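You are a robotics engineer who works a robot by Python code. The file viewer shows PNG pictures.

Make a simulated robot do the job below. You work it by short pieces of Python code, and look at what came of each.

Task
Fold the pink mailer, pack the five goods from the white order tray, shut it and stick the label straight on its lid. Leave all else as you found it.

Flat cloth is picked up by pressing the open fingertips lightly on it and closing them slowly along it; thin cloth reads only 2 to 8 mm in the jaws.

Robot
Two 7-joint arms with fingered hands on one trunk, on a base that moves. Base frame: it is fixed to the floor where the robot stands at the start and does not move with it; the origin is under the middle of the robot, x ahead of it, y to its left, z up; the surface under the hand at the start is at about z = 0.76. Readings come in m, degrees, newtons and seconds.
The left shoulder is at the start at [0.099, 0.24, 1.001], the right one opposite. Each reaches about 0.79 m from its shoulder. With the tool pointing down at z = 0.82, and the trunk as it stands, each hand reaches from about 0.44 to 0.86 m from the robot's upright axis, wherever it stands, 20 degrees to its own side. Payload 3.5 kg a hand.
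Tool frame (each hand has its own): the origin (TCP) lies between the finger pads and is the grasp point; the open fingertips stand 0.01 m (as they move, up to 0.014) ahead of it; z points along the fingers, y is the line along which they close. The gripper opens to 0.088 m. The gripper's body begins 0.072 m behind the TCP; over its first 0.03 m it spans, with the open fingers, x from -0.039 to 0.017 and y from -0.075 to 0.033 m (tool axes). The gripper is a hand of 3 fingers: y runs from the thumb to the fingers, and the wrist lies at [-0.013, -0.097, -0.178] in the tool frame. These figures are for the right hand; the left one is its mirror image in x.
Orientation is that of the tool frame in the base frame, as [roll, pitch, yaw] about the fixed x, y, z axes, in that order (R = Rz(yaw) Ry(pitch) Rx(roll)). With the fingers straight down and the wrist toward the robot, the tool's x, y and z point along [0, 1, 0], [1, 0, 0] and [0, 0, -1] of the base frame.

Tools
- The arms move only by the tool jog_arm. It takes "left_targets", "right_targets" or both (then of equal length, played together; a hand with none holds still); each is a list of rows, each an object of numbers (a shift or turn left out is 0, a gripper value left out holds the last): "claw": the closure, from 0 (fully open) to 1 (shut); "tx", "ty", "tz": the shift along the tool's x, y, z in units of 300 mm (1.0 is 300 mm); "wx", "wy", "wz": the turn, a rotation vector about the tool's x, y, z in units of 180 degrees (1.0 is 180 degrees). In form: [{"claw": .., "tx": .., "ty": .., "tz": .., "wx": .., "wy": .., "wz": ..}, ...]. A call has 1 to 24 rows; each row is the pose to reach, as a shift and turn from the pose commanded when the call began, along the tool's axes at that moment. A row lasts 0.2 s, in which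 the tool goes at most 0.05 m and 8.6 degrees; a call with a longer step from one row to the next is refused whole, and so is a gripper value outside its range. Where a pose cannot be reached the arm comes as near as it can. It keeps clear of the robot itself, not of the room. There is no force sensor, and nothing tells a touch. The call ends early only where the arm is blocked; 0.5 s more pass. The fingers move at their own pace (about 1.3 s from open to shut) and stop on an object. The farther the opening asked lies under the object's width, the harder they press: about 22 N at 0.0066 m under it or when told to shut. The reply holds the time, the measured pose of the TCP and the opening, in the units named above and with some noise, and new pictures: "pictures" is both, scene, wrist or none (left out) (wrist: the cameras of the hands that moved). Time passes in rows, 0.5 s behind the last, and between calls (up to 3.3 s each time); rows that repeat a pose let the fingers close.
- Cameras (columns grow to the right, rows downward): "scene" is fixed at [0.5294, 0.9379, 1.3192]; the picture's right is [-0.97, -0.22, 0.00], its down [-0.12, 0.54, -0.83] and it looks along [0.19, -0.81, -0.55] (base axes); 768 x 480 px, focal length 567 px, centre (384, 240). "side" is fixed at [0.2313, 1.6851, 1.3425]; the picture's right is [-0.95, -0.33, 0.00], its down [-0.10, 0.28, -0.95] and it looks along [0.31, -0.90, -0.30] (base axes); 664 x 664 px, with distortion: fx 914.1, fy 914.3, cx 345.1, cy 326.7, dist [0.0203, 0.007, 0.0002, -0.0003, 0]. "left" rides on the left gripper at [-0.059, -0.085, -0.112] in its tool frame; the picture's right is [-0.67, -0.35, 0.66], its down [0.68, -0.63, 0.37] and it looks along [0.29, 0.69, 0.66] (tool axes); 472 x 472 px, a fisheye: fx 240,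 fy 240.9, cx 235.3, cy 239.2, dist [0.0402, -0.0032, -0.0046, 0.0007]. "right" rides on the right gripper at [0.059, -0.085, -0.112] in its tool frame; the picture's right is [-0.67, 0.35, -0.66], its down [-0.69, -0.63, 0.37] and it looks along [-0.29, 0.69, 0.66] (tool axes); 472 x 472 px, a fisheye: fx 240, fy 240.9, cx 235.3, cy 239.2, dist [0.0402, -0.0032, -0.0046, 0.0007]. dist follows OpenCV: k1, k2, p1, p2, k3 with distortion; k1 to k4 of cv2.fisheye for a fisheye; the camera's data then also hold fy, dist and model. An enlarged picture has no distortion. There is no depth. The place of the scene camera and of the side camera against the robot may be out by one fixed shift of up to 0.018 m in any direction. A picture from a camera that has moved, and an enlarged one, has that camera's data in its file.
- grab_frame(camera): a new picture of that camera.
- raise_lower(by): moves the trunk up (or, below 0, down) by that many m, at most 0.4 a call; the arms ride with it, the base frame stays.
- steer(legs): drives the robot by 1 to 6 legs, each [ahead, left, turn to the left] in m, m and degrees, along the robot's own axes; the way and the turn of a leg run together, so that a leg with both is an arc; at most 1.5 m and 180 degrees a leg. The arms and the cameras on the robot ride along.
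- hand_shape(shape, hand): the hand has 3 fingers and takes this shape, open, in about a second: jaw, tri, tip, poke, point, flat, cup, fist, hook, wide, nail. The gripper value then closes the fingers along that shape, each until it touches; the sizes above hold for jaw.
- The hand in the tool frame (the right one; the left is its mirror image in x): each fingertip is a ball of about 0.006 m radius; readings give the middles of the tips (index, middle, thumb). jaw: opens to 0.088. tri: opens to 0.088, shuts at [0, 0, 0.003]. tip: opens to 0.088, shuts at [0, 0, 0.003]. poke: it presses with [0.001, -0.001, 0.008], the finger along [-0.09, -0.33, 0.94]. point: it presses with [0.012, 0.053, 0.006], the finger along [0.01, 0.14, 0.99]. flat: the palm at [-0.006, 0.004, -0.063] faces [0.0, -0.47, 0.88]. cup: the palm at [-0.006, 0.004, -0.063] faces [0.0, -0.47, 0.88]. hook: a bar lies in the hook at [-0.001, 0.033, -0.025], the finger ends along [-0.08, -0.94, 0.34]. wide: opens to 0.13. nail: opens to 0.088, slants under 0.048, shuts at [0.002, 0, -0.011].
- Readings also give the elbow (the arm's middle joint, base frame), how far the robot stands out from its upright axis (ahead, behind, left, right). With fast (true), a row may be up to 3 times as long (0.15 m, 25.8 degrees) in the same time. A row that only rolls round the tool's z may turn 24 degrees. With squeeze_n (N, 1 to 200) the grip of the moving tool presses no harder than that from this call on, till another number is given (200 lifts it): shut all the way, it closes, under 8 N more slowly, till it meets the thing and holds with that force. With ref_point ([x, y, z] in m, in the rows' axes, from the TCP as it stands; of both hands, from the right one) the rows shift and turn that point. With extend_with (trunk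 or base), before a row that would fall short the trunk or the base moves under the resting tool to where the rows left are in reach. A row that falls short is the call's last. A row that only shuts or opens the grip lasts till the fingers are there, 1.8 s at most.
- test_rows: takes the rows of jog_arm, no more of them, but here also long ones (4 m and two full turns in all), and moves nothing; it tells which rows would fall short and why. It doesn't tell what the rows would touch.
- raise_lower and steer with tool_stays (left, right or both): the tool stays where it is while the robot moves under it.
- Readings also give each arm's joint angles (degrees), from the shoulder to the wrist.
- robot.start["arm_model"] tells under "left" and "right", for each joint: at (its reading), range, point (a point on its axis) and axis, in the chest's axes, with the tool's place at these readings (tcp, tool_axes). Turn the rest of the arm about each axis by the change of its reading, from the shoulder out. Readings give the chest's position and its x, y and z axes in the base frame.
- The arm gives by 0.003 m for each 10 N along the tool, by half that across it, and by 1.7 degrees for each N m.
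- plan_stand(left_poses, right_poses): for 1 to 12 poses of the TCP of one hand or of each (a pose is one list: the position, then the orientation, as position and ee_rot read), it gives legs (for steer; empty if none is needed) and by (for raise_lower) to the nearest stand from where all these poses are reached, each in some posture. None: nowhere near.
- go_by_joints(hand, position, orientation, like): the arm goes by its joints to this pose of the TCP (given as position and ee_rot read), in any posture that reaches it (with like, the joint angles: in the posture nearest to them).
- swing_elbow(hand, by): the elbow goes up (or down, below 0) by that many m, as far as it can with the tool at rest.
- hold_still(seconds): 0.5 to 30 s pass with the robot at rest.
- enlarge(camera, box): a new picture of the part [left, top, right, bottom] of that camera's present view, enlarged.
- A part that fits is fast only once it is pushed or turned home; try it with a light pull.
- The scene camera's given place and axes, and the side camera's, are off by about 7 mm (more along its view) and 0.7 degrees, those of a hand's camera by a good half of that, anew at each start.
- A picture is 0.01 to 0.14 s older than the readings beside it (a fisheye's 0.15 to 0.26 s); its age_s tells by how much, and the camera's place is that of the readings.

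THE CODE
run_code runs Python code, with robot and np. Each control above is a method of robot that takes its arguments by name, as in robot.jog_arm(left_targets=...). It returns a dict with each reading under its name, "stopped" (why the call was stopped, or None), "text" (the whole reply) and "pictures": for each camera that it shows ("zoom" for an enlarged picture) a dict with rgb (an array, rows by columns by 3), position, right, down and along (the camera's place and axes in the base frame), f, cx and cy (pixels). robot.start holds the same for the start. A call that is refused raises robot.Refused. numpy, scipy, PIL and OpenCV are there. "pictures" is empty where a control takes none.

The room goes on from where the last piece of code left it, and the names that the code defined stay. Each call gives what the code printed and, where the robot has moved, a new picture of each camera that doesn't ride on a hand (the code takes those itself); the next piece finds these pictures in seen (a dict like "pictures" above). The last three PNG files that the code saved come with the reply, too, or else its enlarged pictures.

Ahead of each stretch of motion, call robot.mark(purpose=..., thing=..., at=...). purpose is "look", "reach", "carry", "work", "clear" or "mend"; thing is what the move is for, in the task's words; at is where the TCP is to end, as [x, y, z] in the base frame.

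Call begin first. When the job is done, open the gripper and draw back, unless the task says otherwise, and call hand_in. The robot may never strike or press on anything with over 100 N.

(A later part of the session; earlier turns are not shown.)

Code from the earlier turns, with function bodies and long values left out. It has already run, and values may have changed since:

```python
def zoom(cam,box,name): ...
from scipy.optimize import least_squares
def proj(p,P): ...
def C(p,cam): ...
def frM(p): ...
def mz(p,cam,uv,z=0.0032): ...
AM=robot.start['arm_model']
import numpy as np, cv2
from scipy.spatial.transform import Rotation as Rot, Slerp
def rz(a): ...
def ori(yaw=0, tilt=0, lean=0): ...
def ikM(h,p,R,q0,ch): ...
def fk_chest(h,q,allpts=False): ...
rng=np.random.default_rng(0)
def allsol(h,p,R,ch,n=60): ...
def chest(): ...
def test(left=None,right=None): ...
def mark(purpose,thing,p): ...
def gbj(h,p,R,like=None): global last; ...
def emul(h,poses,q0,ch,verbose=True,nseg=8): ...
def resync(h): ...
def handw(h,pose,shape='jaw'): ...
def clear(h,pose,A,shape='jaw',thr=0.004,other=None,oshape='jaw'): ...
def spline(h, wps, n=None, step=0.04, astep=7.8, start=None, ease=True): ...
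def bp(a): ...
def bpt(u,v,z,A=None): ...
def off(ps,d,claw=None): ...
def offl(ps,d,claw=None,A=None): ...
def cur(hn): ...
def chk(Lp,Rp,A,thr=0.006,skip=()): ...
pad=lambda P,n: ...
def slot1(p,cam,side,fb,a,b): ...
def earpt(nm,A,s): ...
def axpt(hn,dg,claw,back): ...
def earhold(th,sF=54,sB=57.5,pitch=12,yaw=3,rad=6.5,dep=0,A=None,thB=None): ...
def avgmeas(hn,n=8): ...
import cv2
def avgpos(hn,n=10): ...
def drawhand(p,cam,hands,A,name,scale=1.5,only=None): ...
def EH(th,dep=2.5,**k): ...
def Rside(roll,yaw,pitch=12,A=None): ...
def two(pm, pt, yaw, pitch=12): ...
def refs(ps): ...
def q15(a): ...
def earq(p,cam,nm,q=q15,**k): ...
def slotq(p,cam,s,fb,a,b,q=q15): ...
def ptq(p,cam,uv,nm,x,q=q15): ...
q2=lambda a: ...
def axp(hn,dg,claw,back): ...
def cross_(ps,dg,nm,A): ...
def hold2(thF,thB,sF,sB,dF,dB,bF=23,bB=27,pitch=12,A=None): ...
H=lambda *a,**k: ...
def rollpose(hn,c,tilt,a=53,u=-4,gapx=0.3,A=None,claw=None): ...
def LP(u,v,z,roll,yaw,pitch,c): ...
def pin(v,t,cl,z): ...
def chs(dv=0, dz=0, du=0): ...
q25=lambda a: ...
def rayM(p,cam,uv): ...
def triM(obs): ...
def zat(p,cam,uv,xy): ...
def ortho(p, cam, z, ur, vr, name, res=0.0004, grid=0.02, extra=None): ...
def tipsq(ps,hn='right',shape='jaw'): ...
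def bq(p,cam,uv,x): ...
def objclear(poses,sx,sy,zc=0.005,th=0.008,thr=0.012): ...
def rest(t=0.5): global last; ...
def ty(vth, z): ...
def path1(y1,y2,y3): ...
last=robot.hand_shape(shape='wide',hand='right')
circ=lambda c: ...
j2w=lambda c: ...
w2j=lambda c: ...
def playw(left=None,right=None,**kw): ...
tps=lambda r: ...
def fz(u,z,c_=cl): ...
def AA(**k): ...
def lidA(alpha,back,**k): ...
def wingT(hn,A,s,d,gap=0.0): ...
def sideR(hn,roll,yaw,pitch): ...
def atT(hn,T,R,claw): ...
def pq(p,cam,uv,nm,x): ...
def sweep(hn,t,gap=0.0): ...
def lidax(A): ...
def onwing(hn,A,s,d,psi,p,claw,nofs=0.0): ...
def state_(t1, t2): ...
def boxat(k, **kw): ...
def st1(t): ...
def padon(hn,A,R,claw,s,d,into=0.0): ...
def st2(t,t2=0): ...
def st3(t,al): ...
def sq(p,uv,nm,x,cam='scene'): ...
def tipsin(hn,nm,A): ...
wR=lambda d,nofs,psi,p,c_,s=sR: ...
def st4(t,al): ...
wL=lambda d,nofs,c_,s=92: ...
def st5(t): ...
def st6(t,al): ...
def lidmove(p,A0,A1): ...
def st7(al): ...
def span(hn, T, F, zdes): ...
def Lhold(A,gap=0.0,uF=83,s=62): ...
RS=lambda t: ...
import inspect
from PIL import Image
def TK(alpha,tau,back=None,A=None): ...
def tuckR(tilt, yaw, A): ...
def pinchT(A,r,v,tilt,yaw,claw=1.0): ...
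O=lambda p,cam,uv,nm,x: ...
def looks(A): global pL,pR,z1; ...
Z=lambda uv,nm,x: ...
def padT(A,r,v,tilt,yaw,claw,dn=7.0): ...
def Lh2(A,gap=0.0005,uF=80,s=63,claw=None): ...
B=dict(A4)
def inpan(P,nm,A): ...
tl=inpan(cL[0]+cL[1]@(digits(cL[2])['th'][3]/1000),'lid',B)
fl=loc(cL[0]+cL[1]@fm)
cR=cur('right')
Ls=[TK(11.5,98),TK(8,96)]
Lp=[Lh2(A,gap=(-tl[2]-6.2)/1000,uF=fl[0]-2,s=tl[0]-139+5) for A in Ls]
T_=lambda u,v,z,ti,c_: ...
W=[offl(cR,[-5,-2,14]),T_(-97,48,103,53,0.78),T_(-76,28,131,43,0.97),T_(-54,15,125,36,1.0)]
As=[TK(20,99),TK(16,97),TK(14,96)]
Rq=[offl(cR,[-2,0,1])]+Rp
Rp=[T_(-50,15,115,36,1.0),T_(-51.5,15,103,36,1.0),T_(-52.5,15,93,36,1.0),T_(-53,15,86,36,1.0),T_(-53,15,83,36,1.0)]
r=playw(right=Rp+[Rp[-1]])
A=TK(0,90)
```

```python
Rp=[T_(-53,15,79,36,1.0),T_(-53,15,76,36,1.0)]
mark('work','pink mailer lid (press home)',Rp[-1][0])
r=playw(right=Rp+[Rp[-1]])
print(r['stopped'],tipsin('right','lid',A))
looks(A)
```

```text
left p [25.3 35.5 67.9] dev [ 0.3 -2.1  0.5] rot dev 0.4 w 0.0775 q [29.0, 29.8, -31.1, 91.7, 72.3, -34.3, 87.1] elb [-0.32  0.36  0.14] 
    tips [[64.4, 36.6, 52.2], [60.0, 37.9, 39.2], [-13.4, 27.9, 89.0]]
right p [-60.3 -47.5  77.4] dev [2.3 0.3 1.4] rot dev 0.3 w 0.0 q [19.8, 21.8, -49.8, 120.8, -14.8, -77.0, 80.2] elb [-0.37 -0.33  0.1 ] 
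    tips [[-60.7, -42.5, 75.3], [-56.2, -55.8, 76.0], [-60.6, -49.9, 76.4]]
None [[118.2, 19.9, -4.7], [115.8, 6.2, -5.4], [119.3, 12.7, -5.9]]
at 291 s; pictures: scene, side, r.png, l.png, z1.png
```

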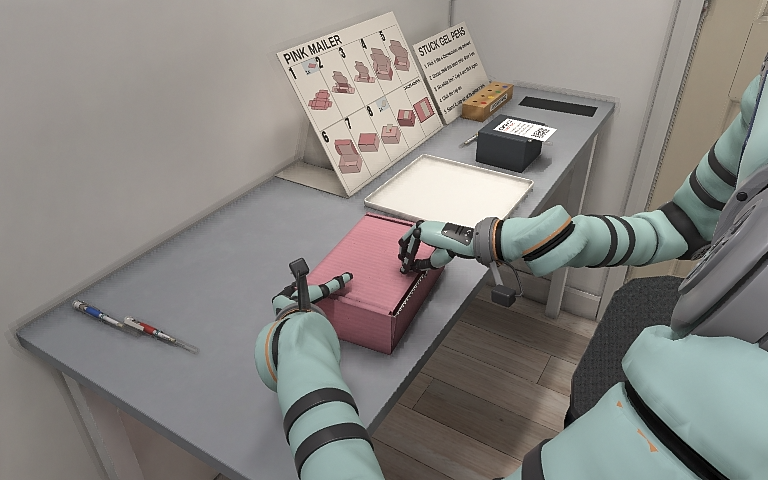

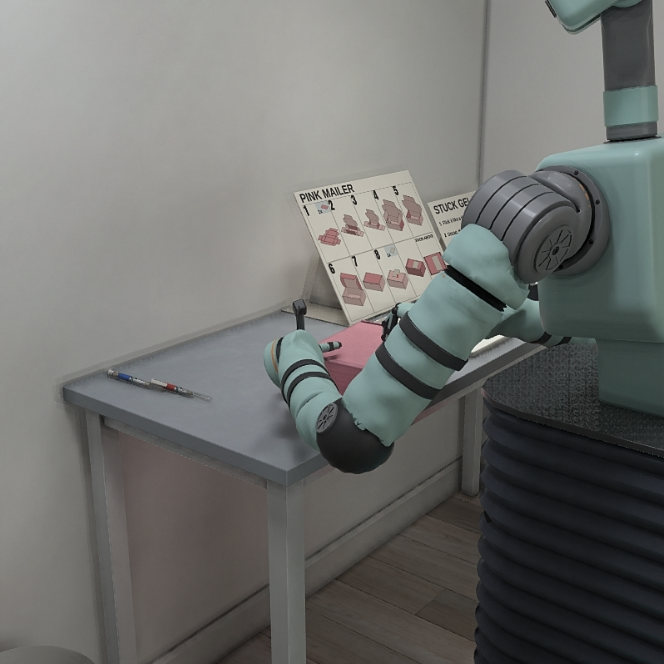

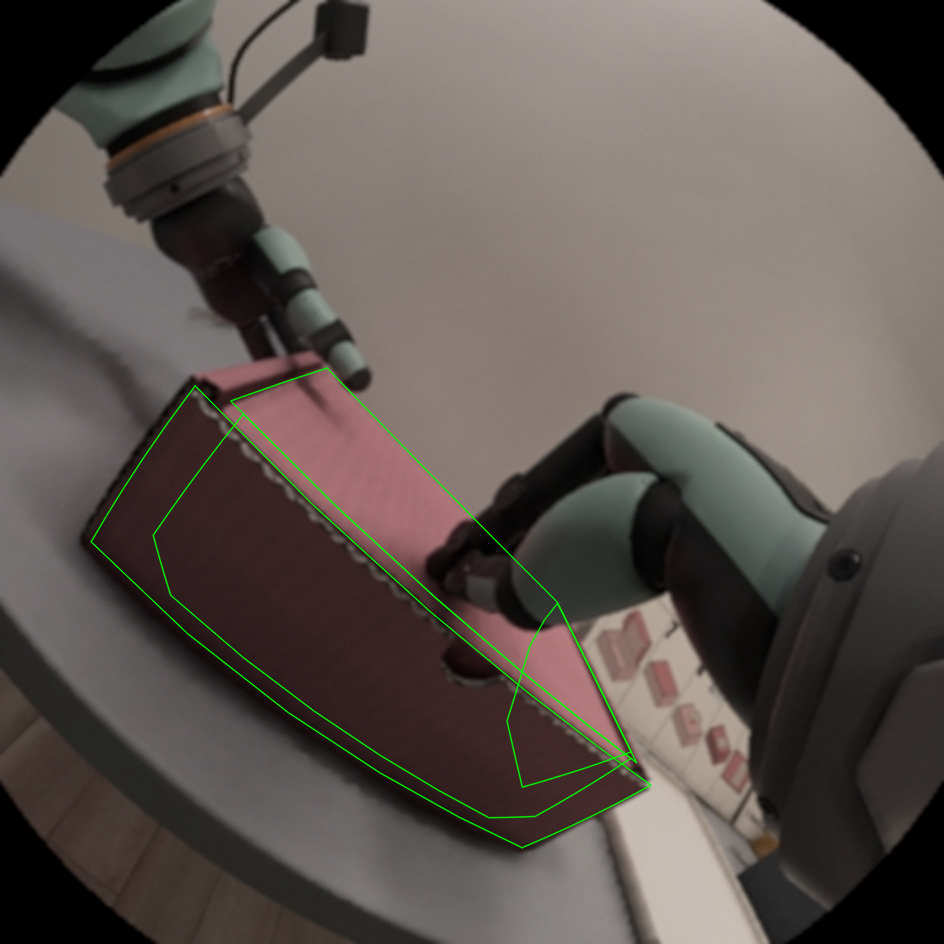

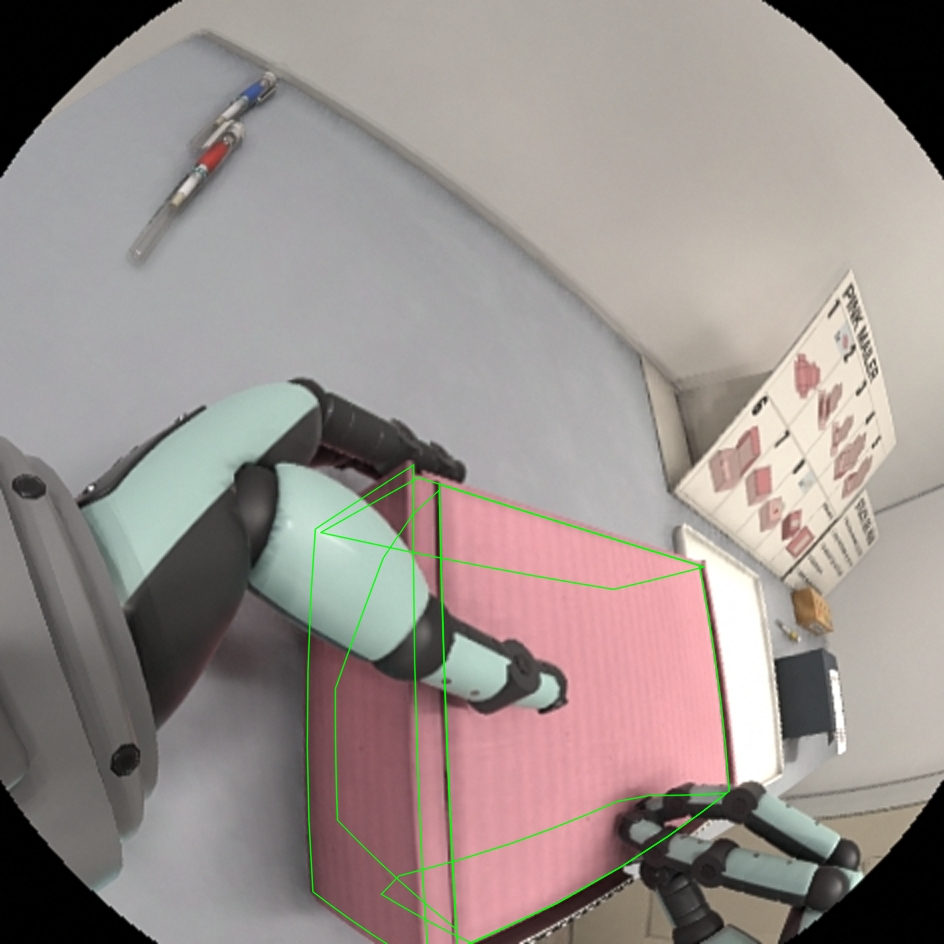

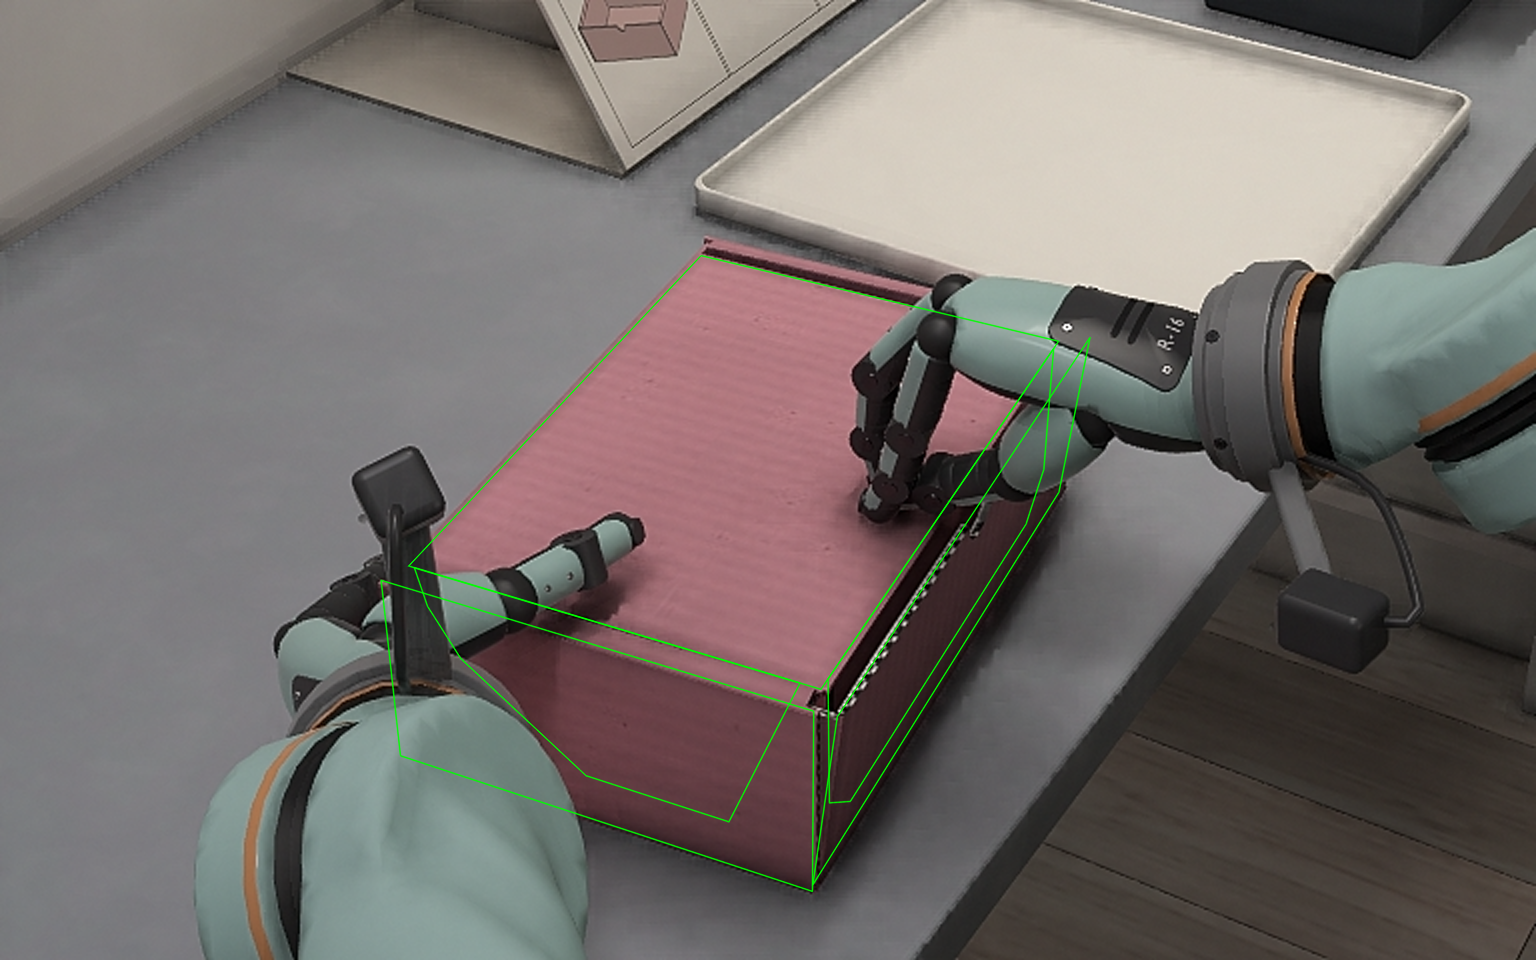

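```python
za=zoom('scene',[465,100,575,180],'za.png')
zb=zoom('scene',[370,70,450,150],'zb.png')
zc=zoom('left',[375,305,445,395],'zc.png')
print({k:v for k,v in za.items() if k!='rgb'})
```

```text
{'position': array([0.529, 0.938, 1.319]), 'right': array([-0.975, -0.225,  0.   ]), 'down': array([-0.124,  0.54 , -0.833]), 'along': array([ 0.187, -0.811, -0.554]), 'f': 3399.5, 'cx': -432.0, 'cy': 840.0, 'age_s': 0.098}
at 291 s; pictures: za.png, zb.png, zc.png
```

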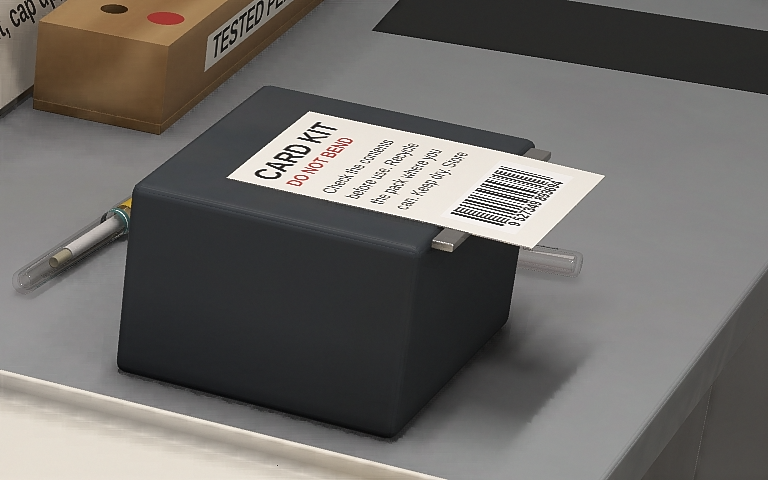

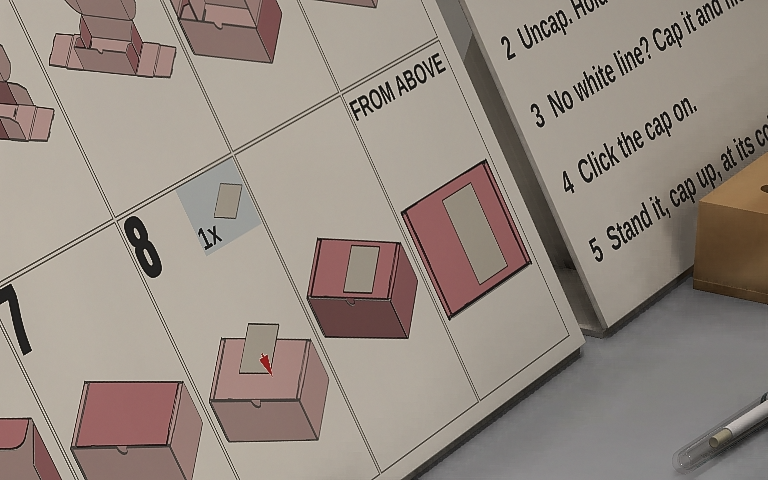

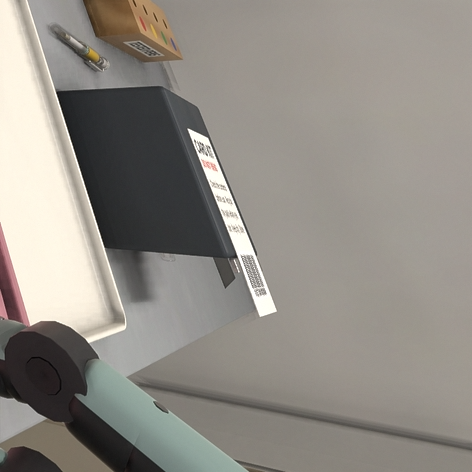

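```python
zb=zoom('scene',[400,85,450,135],'zb.png')
im=zb['rgb']; print(im.shape,zb['f'],zb['cx'],zb['cy'])
Image.fromarray(im).resize((im.shape[1]*2,im.shape[0]*2),Image.LANCZOS).save('zb.png')
Image.fromarray(za['rgb']).resize((1536,960),Image.LANCZOS).save('za.png')
Image.fromarray(zc['rgb']).resize((944,944),Image.LANCZOS).save('zc.png')
```

```text
(480, 768, 3) 5439.2 -9.6 1488.0
at 291 s; pictures: zb.png, za.png, zc.png
```

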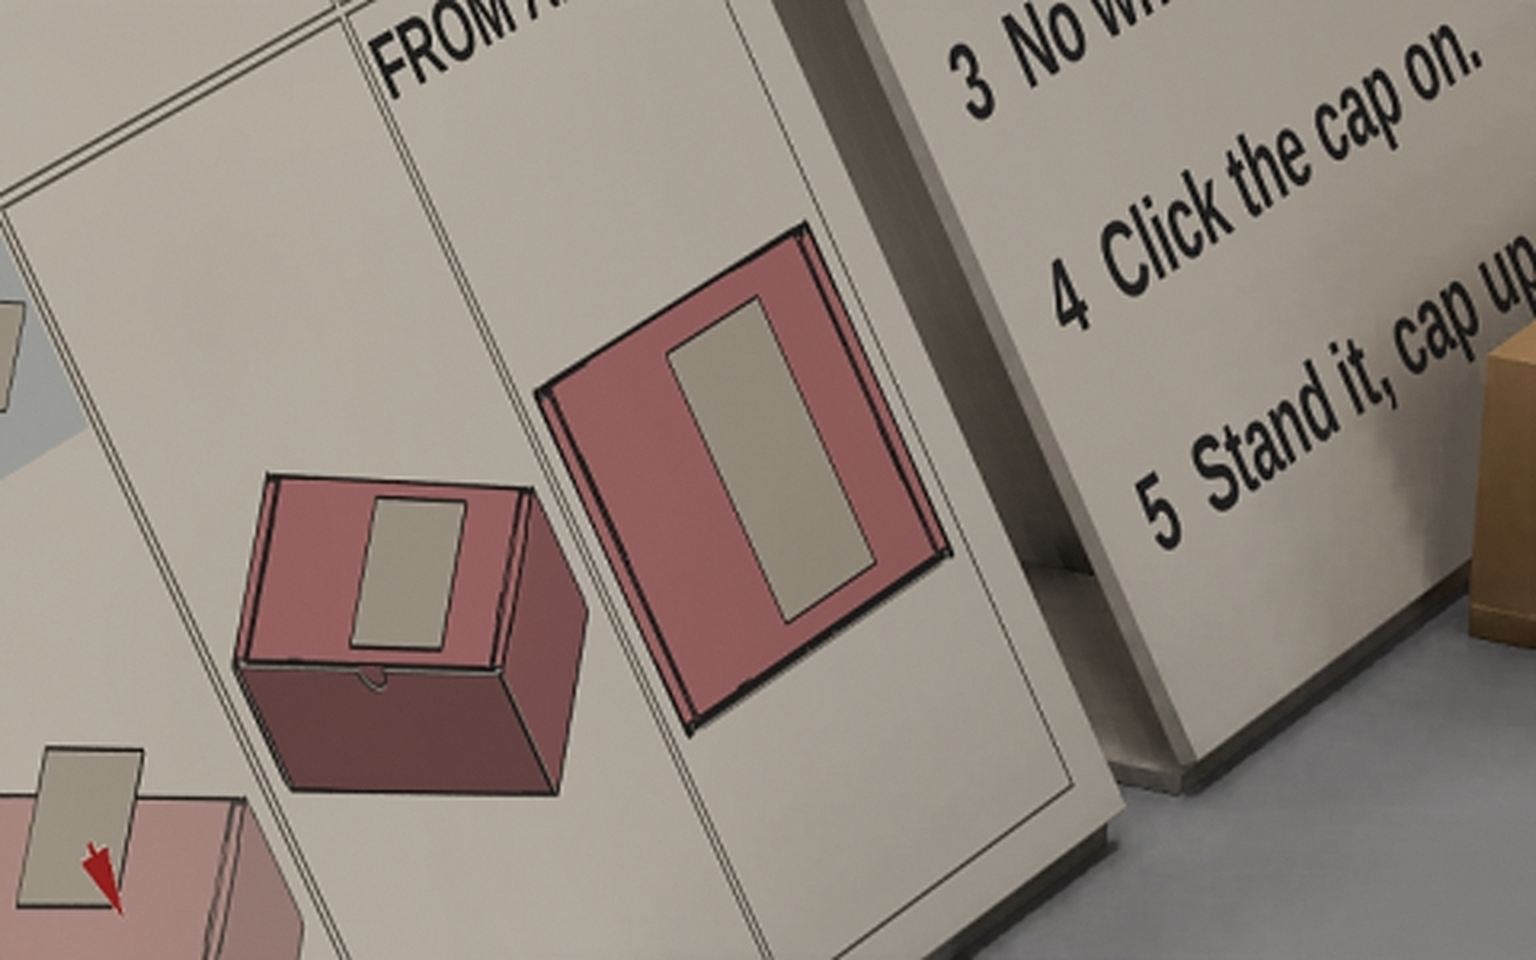

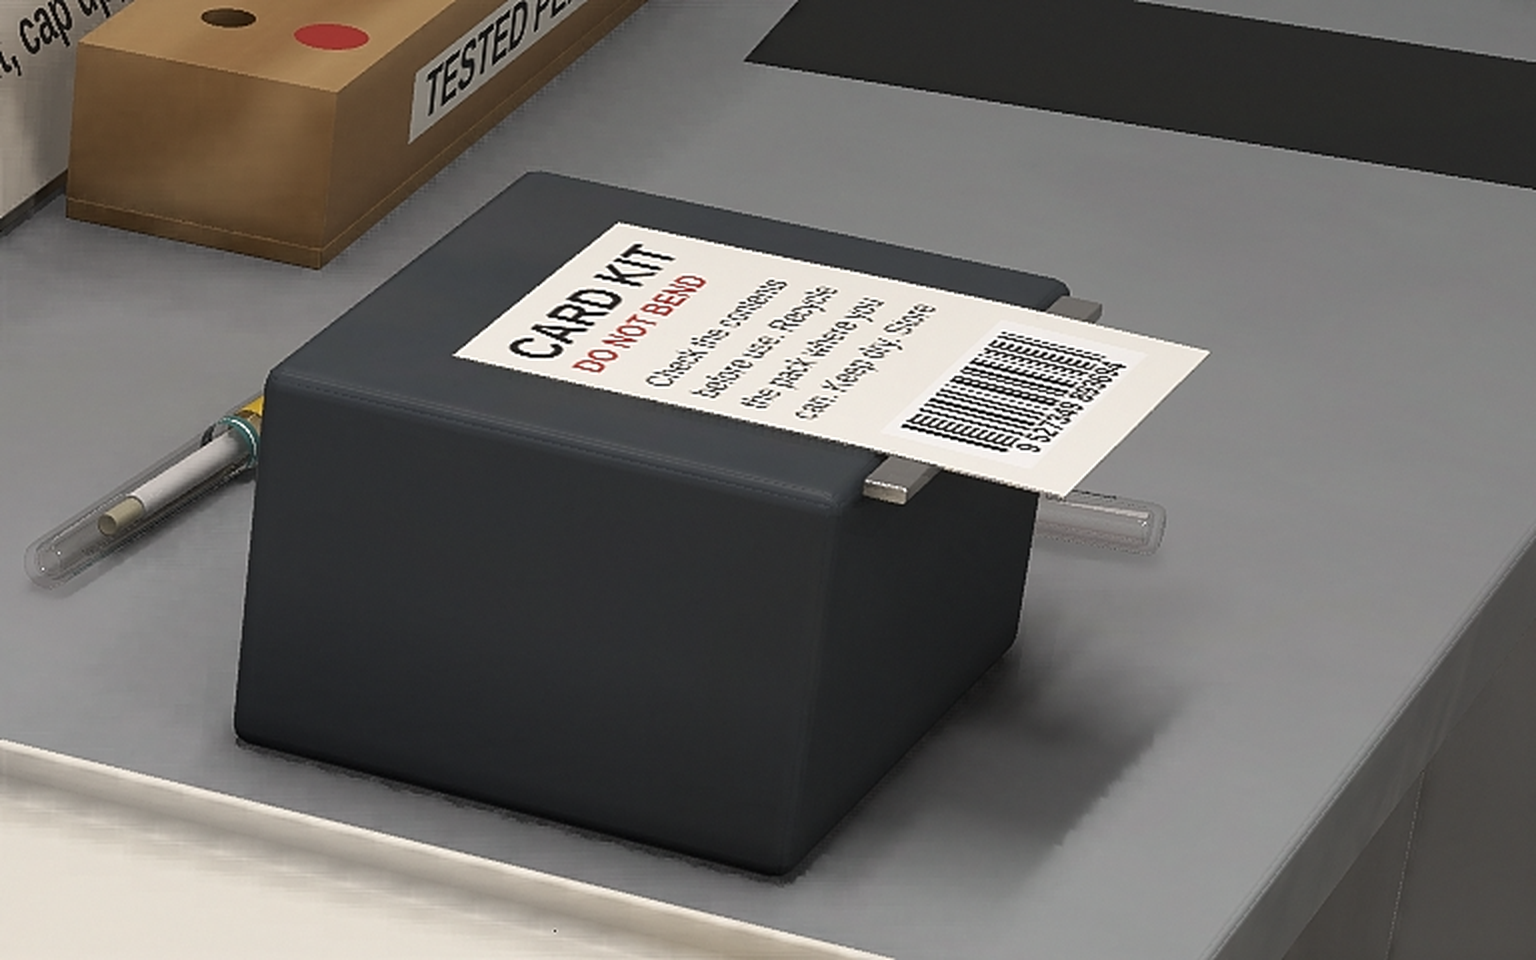

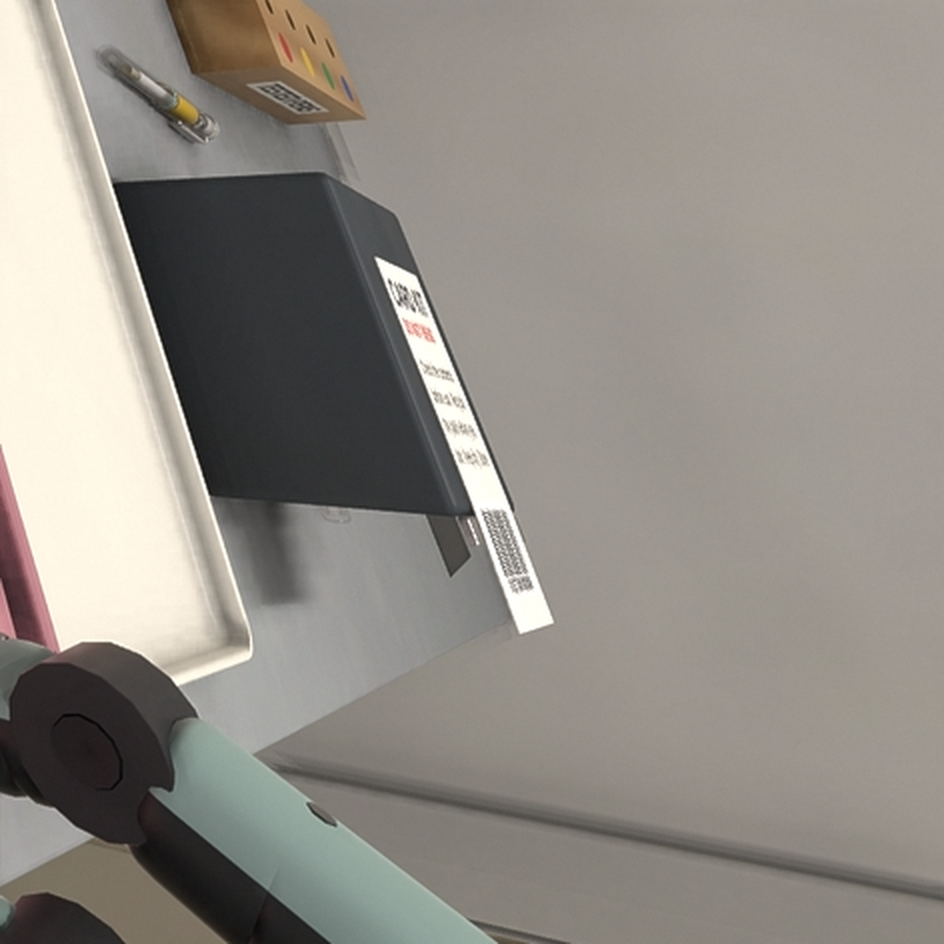

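```python
src=np.float32([[535,391],[806,223],[952,555],[690,738]]); dst=np.float32([[72,112],[72,-112],[-72,-112],[-72,112]])
Hh=cv2.getPerspectiveTransform(src,dst)
print(cv2.perspectiveTransform(np.float32([[[666,354],[759,297],[877,564],[787,624]]]),Hh))
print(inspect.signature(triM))
h2=lambda uv:(np.array(uv,float)+.5)/2-.5
LS=[(453,355),(620,222),(1211,352),(1063,496)]   # far-left, far-right, near-right, near-left
LL=[(375,256),(418,277),(553,624),(519,634)]
def tri2(obs):
    def f(x): return np.concatenate([(proj(C(p,c),frM(x))[0]-uv)/p['f'] for p,c,uv in obs])*1000
    s=least_squares(f,[0,-0.6,0.07]); return s.x,s.fun
LB=[]
for a,b in zip(LS,LL):
    x,e=tri2([(za,'scene',h2(a)),(zc,'left',h2(b))]); LB.append(x); print(np.round(x*1000,1),np.round(e,1), np.round(np.array(mz(za,'scene',h2(a),0.074))*1000,1))
for nm,uv in (('bar near-left',(907,489)),('bar far-left',(865,483)),('bar near-right',(1101,305)),('block top near-left',(838,503)),('block top far-left',(270,375)),('block far-right',(532,172))): print(nm,np.round(np.array(mz(za,'scene',h2(uv),0.073))*1000,1))
for nm,uv in (('block bot near-left',(790,877)),('far-left',(236,740)),('near-right',(1016,642)),('pen tip',(1160,530))): print(nm,np.round(np.array(mz(za,'scene',h2(uv),0.002))*1000,1))
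```

```text
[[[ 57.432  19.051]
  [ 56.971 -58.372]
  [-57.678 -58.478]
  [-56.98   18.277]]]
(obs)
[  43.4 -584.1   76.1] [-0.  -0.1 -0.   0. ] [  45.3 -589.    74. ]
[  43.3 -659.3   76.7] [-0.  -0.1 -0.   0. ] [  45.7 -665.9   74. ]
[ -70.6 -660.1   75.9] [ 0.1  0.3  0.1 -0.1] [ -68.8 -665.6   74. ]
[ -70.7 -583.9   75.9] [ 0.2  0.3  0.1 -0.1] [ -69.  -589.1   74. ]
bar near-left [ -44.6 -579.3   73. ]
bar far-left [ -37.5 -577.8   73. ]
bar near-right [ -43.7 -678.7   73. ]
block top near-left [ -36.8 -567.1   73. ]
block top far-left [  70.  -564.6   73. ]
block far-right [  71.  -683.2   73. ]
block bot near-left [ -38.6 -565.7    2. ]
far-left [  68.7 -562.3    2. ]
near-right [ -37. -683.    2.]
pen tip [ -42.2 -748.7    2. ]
at 291 s; pictures: none, as the robot has not moved
```

```python
resync('right'); resync('left'); cR=cur('right')
def labR(T,psi,lyaw=0):
    # hand yawed psi about its own y, then tilted about the label's cross axis
    R0=ori(0,90); return rz(lyaw)@Rot.from_rotvec([0,-np.radians(T-90),0]).as_matrix()@rz(psi)@R0
def labP(P,T,psi,claw,lyaw=0):
    R=labR(T,psi,lyaw); return (np.array(P,float)-R@np.array([-0.002,-0.0015,0.003]),R,claw)
PSI=-10
gL=labP([-0.059,-0.623,0.0758],85,PSI,0.72)
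preL=off(labP([-0.059,-0.623,0.0758],85,PSI,0.66),[-50,8,3])
W=[offl(cR,[-3,-3,22]),(np.array([-0.095,-0.17,0.135]),ori(3,50),0.9),(np.array([-0.125,-0.42,0.12]),ori(-6,74),0.72),preL]
Rp=spline('right',W,step=0.047)
print(len(Rp))
pl=labP(bpt(-45.5,-20,90),75,PSI,1,B['yaw'])
tt=test(right=W+[gL,off(gL,[-20,0,50]),labP([-0.09,-0.35,0.14],90,PSI,1),off(pl,[0,0,30]),pl])
q,out=emul('right',W+[gL,off(gL,[-20,0,50]),labP([-0.09,-0.35,0.14],90,PSI,1),off(pl,[0,0,30]),pl],last['right_joint angles'],chest())
n,P,rr=handw('right',gL)
for a,x,r_ in zip(n,P,rr):
    if x[2]-r_<0.02: print(a,np.round(x*1000),r_)
chk(None,Rp[:6],TK(0,90),thr=0.015)
```

```text
15
right hand would fall short: row 8 (row 8: the arm would meet the robot's body; short by 0.091 m and 6.0 degrees; another posture of the arm reaches the last pose; with extend_with the robot looks for a place from which the rows are in reach)
right fingertips at the last pose, as now bent (base frame): [[0.635, 0.27, 0.851], [0.632, 0.256, 0.854], [0.632, 0.264, 0.851]]
     [-0.063 -0.051  0.099] err 0.000 marg 20 [ 18.  20. -46. 124. -12. -78.  74.] elbow [-0.38 -0.32  0.09]
     [-0.095 -0.17   0.135] err 0.000 marg 7 [ -2.  32. -34. 137. -33. -58.  79.] elbow [-0.49 -0.4   0.11]
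     [-0.125 -0.42   0.12 ] err 0.000 marg 7 [-23.  53. -13. 112. -91. -61. 165.] elbow [-0.57 -0.48  0.21]
     [-0.111 -0.613  0.081] err 0.181 marg 1 [ -6.  58. -20.  64. -90. -90. 171.] elbow [-0.48 -0.5   0.21]
     [-0.061 -0.621  0.078] err 0.194 marg 1 [  6.  57. -26.  53. -90. -89. 171.] elbow [-0.44 -0.49  0.2 ]
     [-0.081 -0.621  0.128] err 0.190 marg 1 [ -5.  63. -17.  69. -90. -82. 171.] elbow [-0.48 -0.51  0.23]
     [-0.093 -0.348  0.142] err 0.132 marg 1 [ -6.  46. -28. 108. -90. -81. 160.] elbow [-0.5  -0.46  0.16]
     [-0.052 -0.079  0.122] err 0.000 marg 18 [ 14.  21. -52. 106. -79. -70. 117.] elbow [-0.41 -0.33  0.09]
     [-0.052 -0.079  0.092] err 0.000 marg 39 [ 15.  21. -54. 100. -79. -74. 124.] elbow [-0.4  -0.33  0.09]
flange [-178. -637.   27.] 0.008
flange [-171. -629.   19.] 0.008
flange [-167. -616.   16.] 0.008
flange [-167. -603.   19.] 0.008
flange [-170. -593.   26.] 0.008
flange [-191. -635.   19.] 0.008
flange [-184. -626.   11.] 0.008
flange [-180. -614.    8.] 0.008
flange [-179. -601.   11.] 0.008
flange [-183. -590.   18.] 0.008
wrist [-223. -606.   11.] 0.045
wrist [-247. -602.   -4.] 0.045
cam [-174. -539.   -3.] 0.02
cam [-180. -536.   -8.] 0.02
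camarm [-186. -579.   23.] 0.007
camarm [-183. -560.    9.] 0.007
camarm [-179. -540.   -5.] 0.007
0 L [47 84 68] back:mid_tip 5 lid:th_prox 9 eBL:mid_midl 11 wingL:th_prox 11 sideL:mid_midl 9 spineL:th_prox 9 rollL:th_prox 10 | R [-58   5 108]  | 
1 L [47 84 68]  | R [-73 -26 123]  | 
2 L [47 84 68]  | R [-92 -69 133]  | 
3 L [47 84 68]  | R [-106 -109  135]  | 
4 L [47 84 68]  | R [-119 -147  134]  | 
5 L [47 84 68]  | R [-131 -185  133]  |
at 291 s; pictures: scene, side
```

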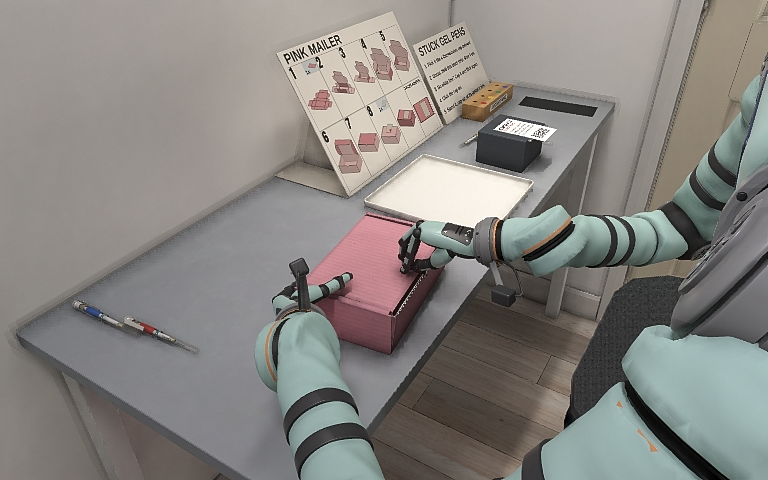

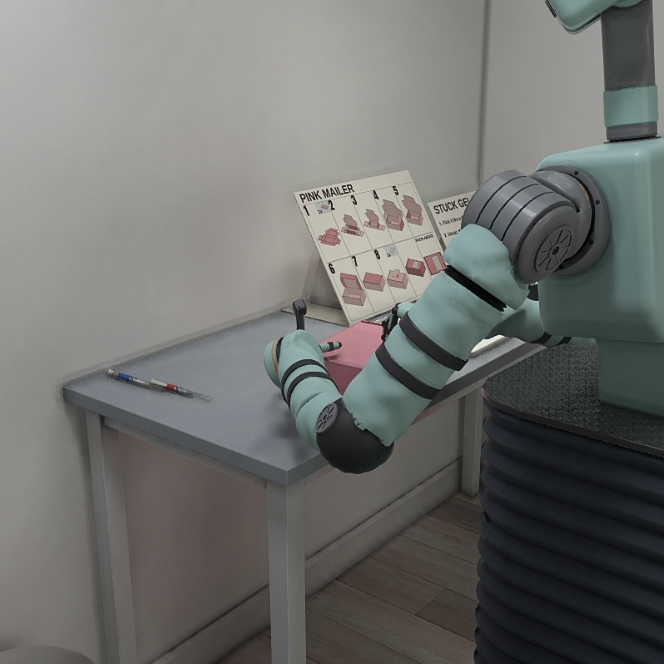

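```python
import io,contextlib
def tq(**k):
    with contextlib.redirect_stdout(io.StringIO()): t=test(**k)
    return t['text'].split('\n')[0][:170]
ch=chest()
for psi,T in ((-10,85),(-20,80),(-30,75),(-30,85),(-40,80)):
    g=labP([-0.059,-0.623,0.0758],T,psi,0.72)
    s=allsol('right',g[0],g[1],ch,n=30)
    print(psi,T,[(round(a),np.round(b).astype(int).tolist()) for a,b,c in s[:3]])
    pre=off(g,[-45,12,3]); pl=labP(bpt(-45.5,-20,90),72,psi,1,B['yaw'])
    for mid in ((-0.09,-0.35,0.14,T),(-0.04,-0.35,0.17,T),(-0.06,-0.35,0.2,75)):
        W=[offl(cR,[-3,-3,22]),(np.array([-0.075,-0.17,0.135]),ori(0,50),0.9),labP([-0.1,-0.42,0.12],72,psi*0.7,0.72),pre,g,off(g,[-15,0,55]),labP(mid[:3],mid[3],psi,1),off(pl,[0,0,35]),pl]
        print('   ',mid,tq(right=W))
```

```text
-10 85 [(46, [27, 66, -82, 48, 66, 115, -29]), (46, [11, 29, 37, 48, -33, 75, 17]), (46, [8, 54, -24, 48, 34, 88, -14])]
    (-0.09, -0.35, 0.14, 85) right hand would fall short: row 8 (row 8: the arm would meet the robot's body; short by 0.147 m and 9.0 degrees; another posture of the arm reaches the last pose; with e
    (-0.04, -0.35, 0.17, 85) right hand would fall short: row 8 (row 8: the arm would meet the robot's body; short by 0.165 m and 10.0 degrees; another posture of the arm reaches the last pose; with 
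    (-0.06, -0.35, 0.2, 75) right hand would fall short: row 8 (row 8: the arm would meet the robot's body; short by 0.192 m and 6.0 degrees; another posture of the arm reaches the last pose; with e
-20 80 [(61, [9, 65, -43, 63, 61, 91, -36]), (60, [0, 38, 11, 62, 17, 59, -10]), (45, [37, 71, -99, 64, 80, 119, -45])]
    (-0.09, -0.35, 0.14, 80) right hand would fall short: row 7 (row 7: the arm would meet the robot's body; short by 0.065 m and 0.0 degrees; another posture of the arm reaches the last pose; with e
    (-0.04, -0.35, 0.17, 80) right hand would fall short: row 7 (row 7: the arm would meet the robot's body; short by 0.041 m and 0.0 degrees; another posture of the arm reaches the last pose; with e
    (-0.06, -0.35, 0.2, 75) right hand would fall short: row 8 (row 8: the arm would meet the robot's body; short by 0.273 m and 9.0 degrees; another posture of the arm reaches the last pose; with e
-30 75 [(69, [3, 63, -32, 73, 70, 82, -51]), (50, [35, 75, -92, 74, 86, 114, -57]), (31, [16, 8, 60, 73, -58, 48, 27])]
    (-0.09, -0.35, 0.14, 75) every row is in reach
    (-0.04, -0.35, 0.17, 75) every row is in reach
    (-0.06, -0.35, 0.2, 75) every row is in reach
-30 85 [(60, [9, 57, -35, 62, 60, 94, -47]), (38, [34, 67, -92, 63, 81, 126, -56]), (38, [13, 15, 47, 62, -28, 58, 5])]
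    (-0.09, -0.35, 0.14, 85) right hand would fall short: row 4, 5, 6 (row 4: joint 7 at its end (1 is at the shoulder); short by 0.038 m and 3.0 degrees; another posture of the arm reaches the last 
    (-0.04, -0.35, 0.17, 85) right hand would fall short: row 4, 5, 6 (row 4: joint 7 at its end (1 is at the shoulder); short by 0.038 m and 3.0 degrees; another posture of the arm reaches the last 
    (-0.06, -0.35, 0.2, 75) right hand would fall short: row 4, 5, 6 (row 4: joint 7 at its end (1 is at the shoulder); short by 0.038 m and 3.0 degrees; another posture of the arm reaches the last 
-40 80 [(68, [8, 59, -36, 70, 70, 94, -64]), (55, [2, 32, 11, 69, 37, 59, -43]), (42, [32, 69, -84, 71, 86, 122, -69])]
    (-0.09, -0.35, 0.14, 80) every row is in reach
    (-0.04, -0.35, 0.17, 80) every row is in reach
    (-0.06, -0.35, 0.2, 75) every row is in reach
at 291 s; pictures: scene, side
```

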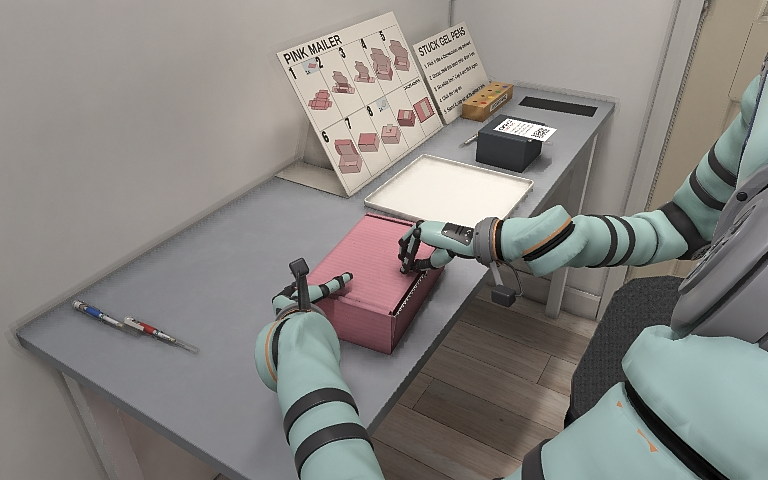

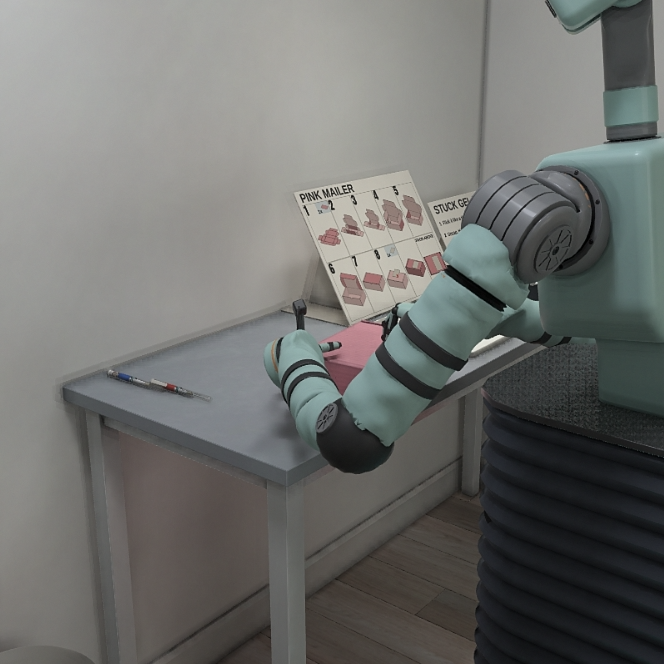

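```python
def marg(h,ps,qlike,n=25):
    # best joint margin in the branch of qlike, over the elbow's swing
    rg=np.array(AM[h]['range']); best=None
    for i in range(n):
        q,e,pts=ikM(h,ps[0],ps[1],np.clip(np.array(qlike)+rng.normal(0,25,7),rg[:,0],rg[:,1]),ch)
        if e<1e-4 and np.sign(q[5])==np.sign(qlike[5]):
            m=np.min(np.r_[q-rg[:,0],rg[:,1]-q])
            if best is None or m>best[0]: best=(round(m),np.round(q).astype(int).tolist(),np.round(pts[3],2))
    return best
for psi,T in ((-20,70),(-25,72),(-30,75),(-30,70),(-35,75),(-40,80)):
    g=labP([-0.059,-0.623,0.0758],T,psi,0.72)
    n,P,rr=handw('right',g); cl_=min((np.hypot(max(0,-0.1305-0.038*x[1]-x[0]),max(0,x[2]))-r_,a) for a,x,r_ in zip(n,P,rr))
    pl=labP(bpt(-45.5,-20,90),72,psi,1,B['yaw'])
    print(psi,T,'table clear',round(cl_[0]*1000),cl_[1],marg('right',g,[5,57,-26,60,-90,-89,150]),'| place',marg('right',pl,[15,21,-54,100,-79,-74,124]))
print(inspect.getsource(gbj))
```

```text
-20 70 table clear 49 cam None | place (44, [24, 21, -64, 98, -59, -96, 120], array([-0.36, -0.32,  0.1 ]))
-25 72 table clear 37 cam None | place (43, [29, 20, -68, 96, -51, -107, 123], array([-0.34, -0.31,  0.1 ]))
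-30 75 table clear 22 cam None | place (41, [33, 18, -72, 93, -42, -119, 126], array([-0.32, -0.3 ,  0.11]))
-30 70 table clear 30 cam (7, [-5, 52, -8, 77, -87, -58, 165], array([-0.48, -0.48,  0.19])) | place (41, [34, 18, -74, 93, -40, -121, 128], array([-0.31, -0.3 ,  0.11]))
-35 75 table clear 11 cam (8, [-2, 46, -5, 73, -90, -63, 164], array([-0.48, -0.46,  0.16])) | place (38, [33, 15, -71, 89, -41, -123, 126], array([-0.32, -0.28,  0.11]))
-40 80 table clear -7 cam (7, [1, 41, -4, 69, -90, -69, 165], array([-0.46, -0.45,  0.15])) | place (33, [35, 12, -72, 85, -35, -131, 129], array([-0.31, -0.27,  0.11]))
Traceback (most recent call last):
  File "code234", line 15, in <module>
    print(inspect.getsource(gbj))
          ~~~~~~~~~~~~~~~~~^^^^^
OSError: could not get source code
at 291 s; pictures: none, as the robot has not moved
```

```python
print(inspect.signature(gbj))
def solve(h,ps,qlike):
    q,e,pts=ikM(h,ps[0],ps[1],np.array(qlike,float),ch); return q,e
def fkM(h,q):
    P,R=fk_chest(h,q); return ch[0]+ch[1]@P,ch[1]@R
up=offl(cR,[-12,-25,50]); up=(up[0],up[1],1.0)
q0,e=solve('right',up,last['right_joint angles']); print(np.round(q0),e)
for psi,T in ((-10,85),(-15,85)):
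    g=labP([-0.059,-0.623,0.0758],T,psi,0.72); pre=off(g,[-55,15,12])
    for like in ([8,54,-24,48,34,88,-14],[0,38,11,62,17,59,-10],[9,65,-43,63,61,91,-36]):
        q1,e=solve('right',pre,like); print(psi,T,np.round(q1),e)
        for s in np.linspace(0,1,9):
            P,R=fkM('right',q0+s*(q1-q0)); n,X,rr=handw('right',(P,R,0.8))
            tb=min((np.hypot(max(0,-0.1305-0.038*x[1]-x[0]),max(0,x[2]))-r_,a) for a,x,r_ in zip(n,X,rr))
            print('    ',np.round(P*1000),'z',np.round(R[:,2],2),'y',np.round(R[:,1],2),round(tb[0]*1000),tb[1])
        break
    pl=labP(bpt(-45.5,-20,90),75,psi,1,B['yaw'])
    q,out=emul('right',[g,off(g,[-15,0,55]),labP([-0.07,-0.45,0.14],88,psi,1),labP([-0.06,-0.25,0.14],88,psi,1,4),off(pl,[0,0,35]),pl],q1,ch)
```

```text
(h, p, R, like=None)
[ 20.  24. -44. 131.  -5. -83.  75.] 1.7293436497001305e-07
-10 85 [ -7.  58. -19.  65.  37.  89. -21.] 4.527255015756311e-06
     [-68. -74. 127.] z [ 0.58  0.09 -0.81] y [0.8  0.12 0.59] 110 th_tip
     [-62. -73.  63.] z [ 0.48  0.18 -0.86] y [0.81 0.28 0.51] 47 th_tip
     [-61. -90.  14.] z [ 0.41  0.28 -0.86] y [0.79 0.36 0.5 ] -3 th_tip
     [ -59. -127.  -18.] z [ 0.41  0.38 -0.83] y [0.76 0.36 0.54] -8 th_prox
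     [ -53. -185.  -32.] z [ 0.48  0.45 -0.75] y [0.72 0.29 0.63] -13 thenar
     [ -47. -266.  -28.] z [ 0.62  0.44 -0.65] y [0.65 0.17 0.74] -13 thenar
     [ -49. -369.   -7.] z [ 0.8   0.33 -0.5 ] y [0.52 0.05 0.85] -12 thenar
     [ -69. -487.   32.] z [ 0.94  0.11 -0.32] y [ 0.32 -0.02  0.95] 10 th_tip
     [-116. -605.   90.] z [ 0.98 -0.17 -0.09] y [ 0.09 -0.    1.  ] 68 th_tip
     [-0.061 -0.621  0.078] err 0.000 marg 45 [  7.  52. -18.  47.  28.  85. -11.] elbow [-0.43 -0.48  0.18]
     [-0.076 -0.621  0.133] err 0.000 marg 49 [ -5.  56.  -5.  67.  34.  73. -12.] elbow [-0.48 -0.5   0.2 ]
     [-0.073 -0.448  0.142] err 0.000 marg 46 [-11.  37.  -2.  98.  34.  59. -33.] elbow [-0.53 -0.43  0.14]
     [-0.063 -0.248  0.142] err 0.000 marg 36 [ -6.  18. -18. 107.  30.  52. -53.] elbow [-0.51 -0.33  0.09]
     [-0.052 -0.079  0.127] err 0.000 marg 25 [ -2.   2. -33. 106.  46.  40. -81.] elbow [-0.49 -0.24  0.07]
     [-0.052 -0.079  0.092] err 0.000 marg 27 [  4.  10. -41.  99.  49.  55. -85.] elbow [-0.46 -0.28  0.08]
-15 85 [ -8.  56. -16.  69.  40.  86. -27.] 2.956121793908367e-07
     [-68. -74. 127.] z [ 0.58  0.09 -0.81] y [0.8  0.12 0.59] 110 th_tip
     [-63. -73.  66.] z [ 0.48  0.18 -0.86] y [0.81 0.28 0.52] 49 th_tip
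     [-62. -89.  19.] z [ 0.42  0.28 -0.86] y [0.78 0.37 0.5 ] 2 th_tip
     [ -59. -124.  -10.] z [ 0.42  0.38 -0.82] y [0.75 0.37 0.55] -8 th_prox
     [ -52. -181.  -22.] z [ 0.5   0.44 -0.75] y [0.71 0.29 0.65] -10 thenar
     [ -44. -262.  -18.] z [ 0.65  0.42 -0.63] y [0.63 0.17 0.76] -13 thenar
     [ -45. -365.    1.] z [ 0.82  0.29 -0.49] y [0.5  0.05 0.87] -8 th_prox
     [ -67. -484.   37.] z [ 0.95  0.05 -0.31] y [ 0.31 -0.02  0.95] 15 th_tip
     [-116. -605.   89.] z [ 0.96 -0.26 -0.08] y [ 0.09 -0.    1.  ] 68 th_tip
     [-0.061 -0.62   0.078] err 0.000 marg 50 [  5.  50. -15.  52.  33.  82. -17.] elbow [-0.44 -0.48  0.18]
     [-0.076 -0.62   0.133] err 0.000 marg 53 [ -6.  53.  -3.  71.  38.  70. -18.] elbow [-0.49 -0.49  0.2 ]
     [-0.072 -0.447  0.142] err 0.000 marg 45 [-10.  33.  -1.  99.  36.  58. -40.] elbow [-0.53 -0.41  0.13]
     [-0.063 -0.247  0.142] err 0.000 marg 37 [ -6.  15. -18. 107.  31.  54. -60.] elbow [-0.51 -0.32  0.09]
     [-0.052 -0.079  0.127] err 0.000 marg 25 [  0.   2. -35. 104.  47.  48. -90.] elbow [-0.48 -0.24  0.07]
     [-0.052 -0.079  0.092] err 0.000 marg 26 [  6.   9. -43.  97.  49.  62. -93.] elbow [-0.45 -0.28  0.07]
at 291 s; pictures: none, as the robot has not moved
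```

```python
PSI=-30; TP=73
gL=labP([-0.059,-0.623,0.0765],TP,PSI,0.72)
preL=off(gL,[-42,18,6],0.68)
W=[offl(cR,[-2,-2,20]),(np.array([-0.075,-0.17,0.13]),ori(-3,48),0.9),labP([-0.105,-0.42,0.115],66,-20,0.74),preL]
Rp=spline('right',W,step=0.046)
Rp=[offl(cR,[0,0,9])]+spline('right',W,step=0.046,start=offl(cR,[0,0,9]))
print(len(Rp),tq(right=Rp+[gL]))
for ps in Rp:
    n,X,rr=handw('right',ps)
    tb=min((np.hypot(max(0,-0.1305-0.038*x[1]-x[0]),max(0,x[2]-(0.02 if -0.53<x[1]<-0.26 else 0)))-r_,a) for a,x,r_ in zip(n,X,rr))
    print(np.round(ps[0]*1000),round(tb[0]*1000),tb[1],clear('right',ps,TK(0,90),thr=0.015))
```

```text
16 every row is in reach
[-60. -47.  86.] 74 th_tip {'ix_tip/lid': 9, 'mid_tip/lid': 9, 'th_prox/lid': 12, 'th_tip/lid': 1, 'th_prox/tuck': 14, 'th_tip/tuck': 9}
[-65. -62. 108.] 95 th_tip {}
[-69. -99. 121.] 107 th_tip {}
[ -72. -144.  129.] 113 th_tip {}
[ -77. -184.  130.] 113 th_tip {}
[ -82. -222.  129.] 111 th_tip {}
[ -89. -260.  128.] 108 th_tip {}
[ -95. -298.  126.] 85 th_tip {}
[-101. -336.  123.] 82 th_tip {}
[-105. -375.  121.] 78 th_tip {}
[-106. -413.  118.] 74 th_tip {}
[-106. -451.  114.] 69 th_tip {}
[-106. -488.  108.] 63 th_tip {}
[-105. -526.  101.] 55 th_tip {}
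[-104. -564.   93.] 67 th_tip {}
[-102. -602.   84.] 58 th_tip {}
at 291 s; pictures: scene, side
```

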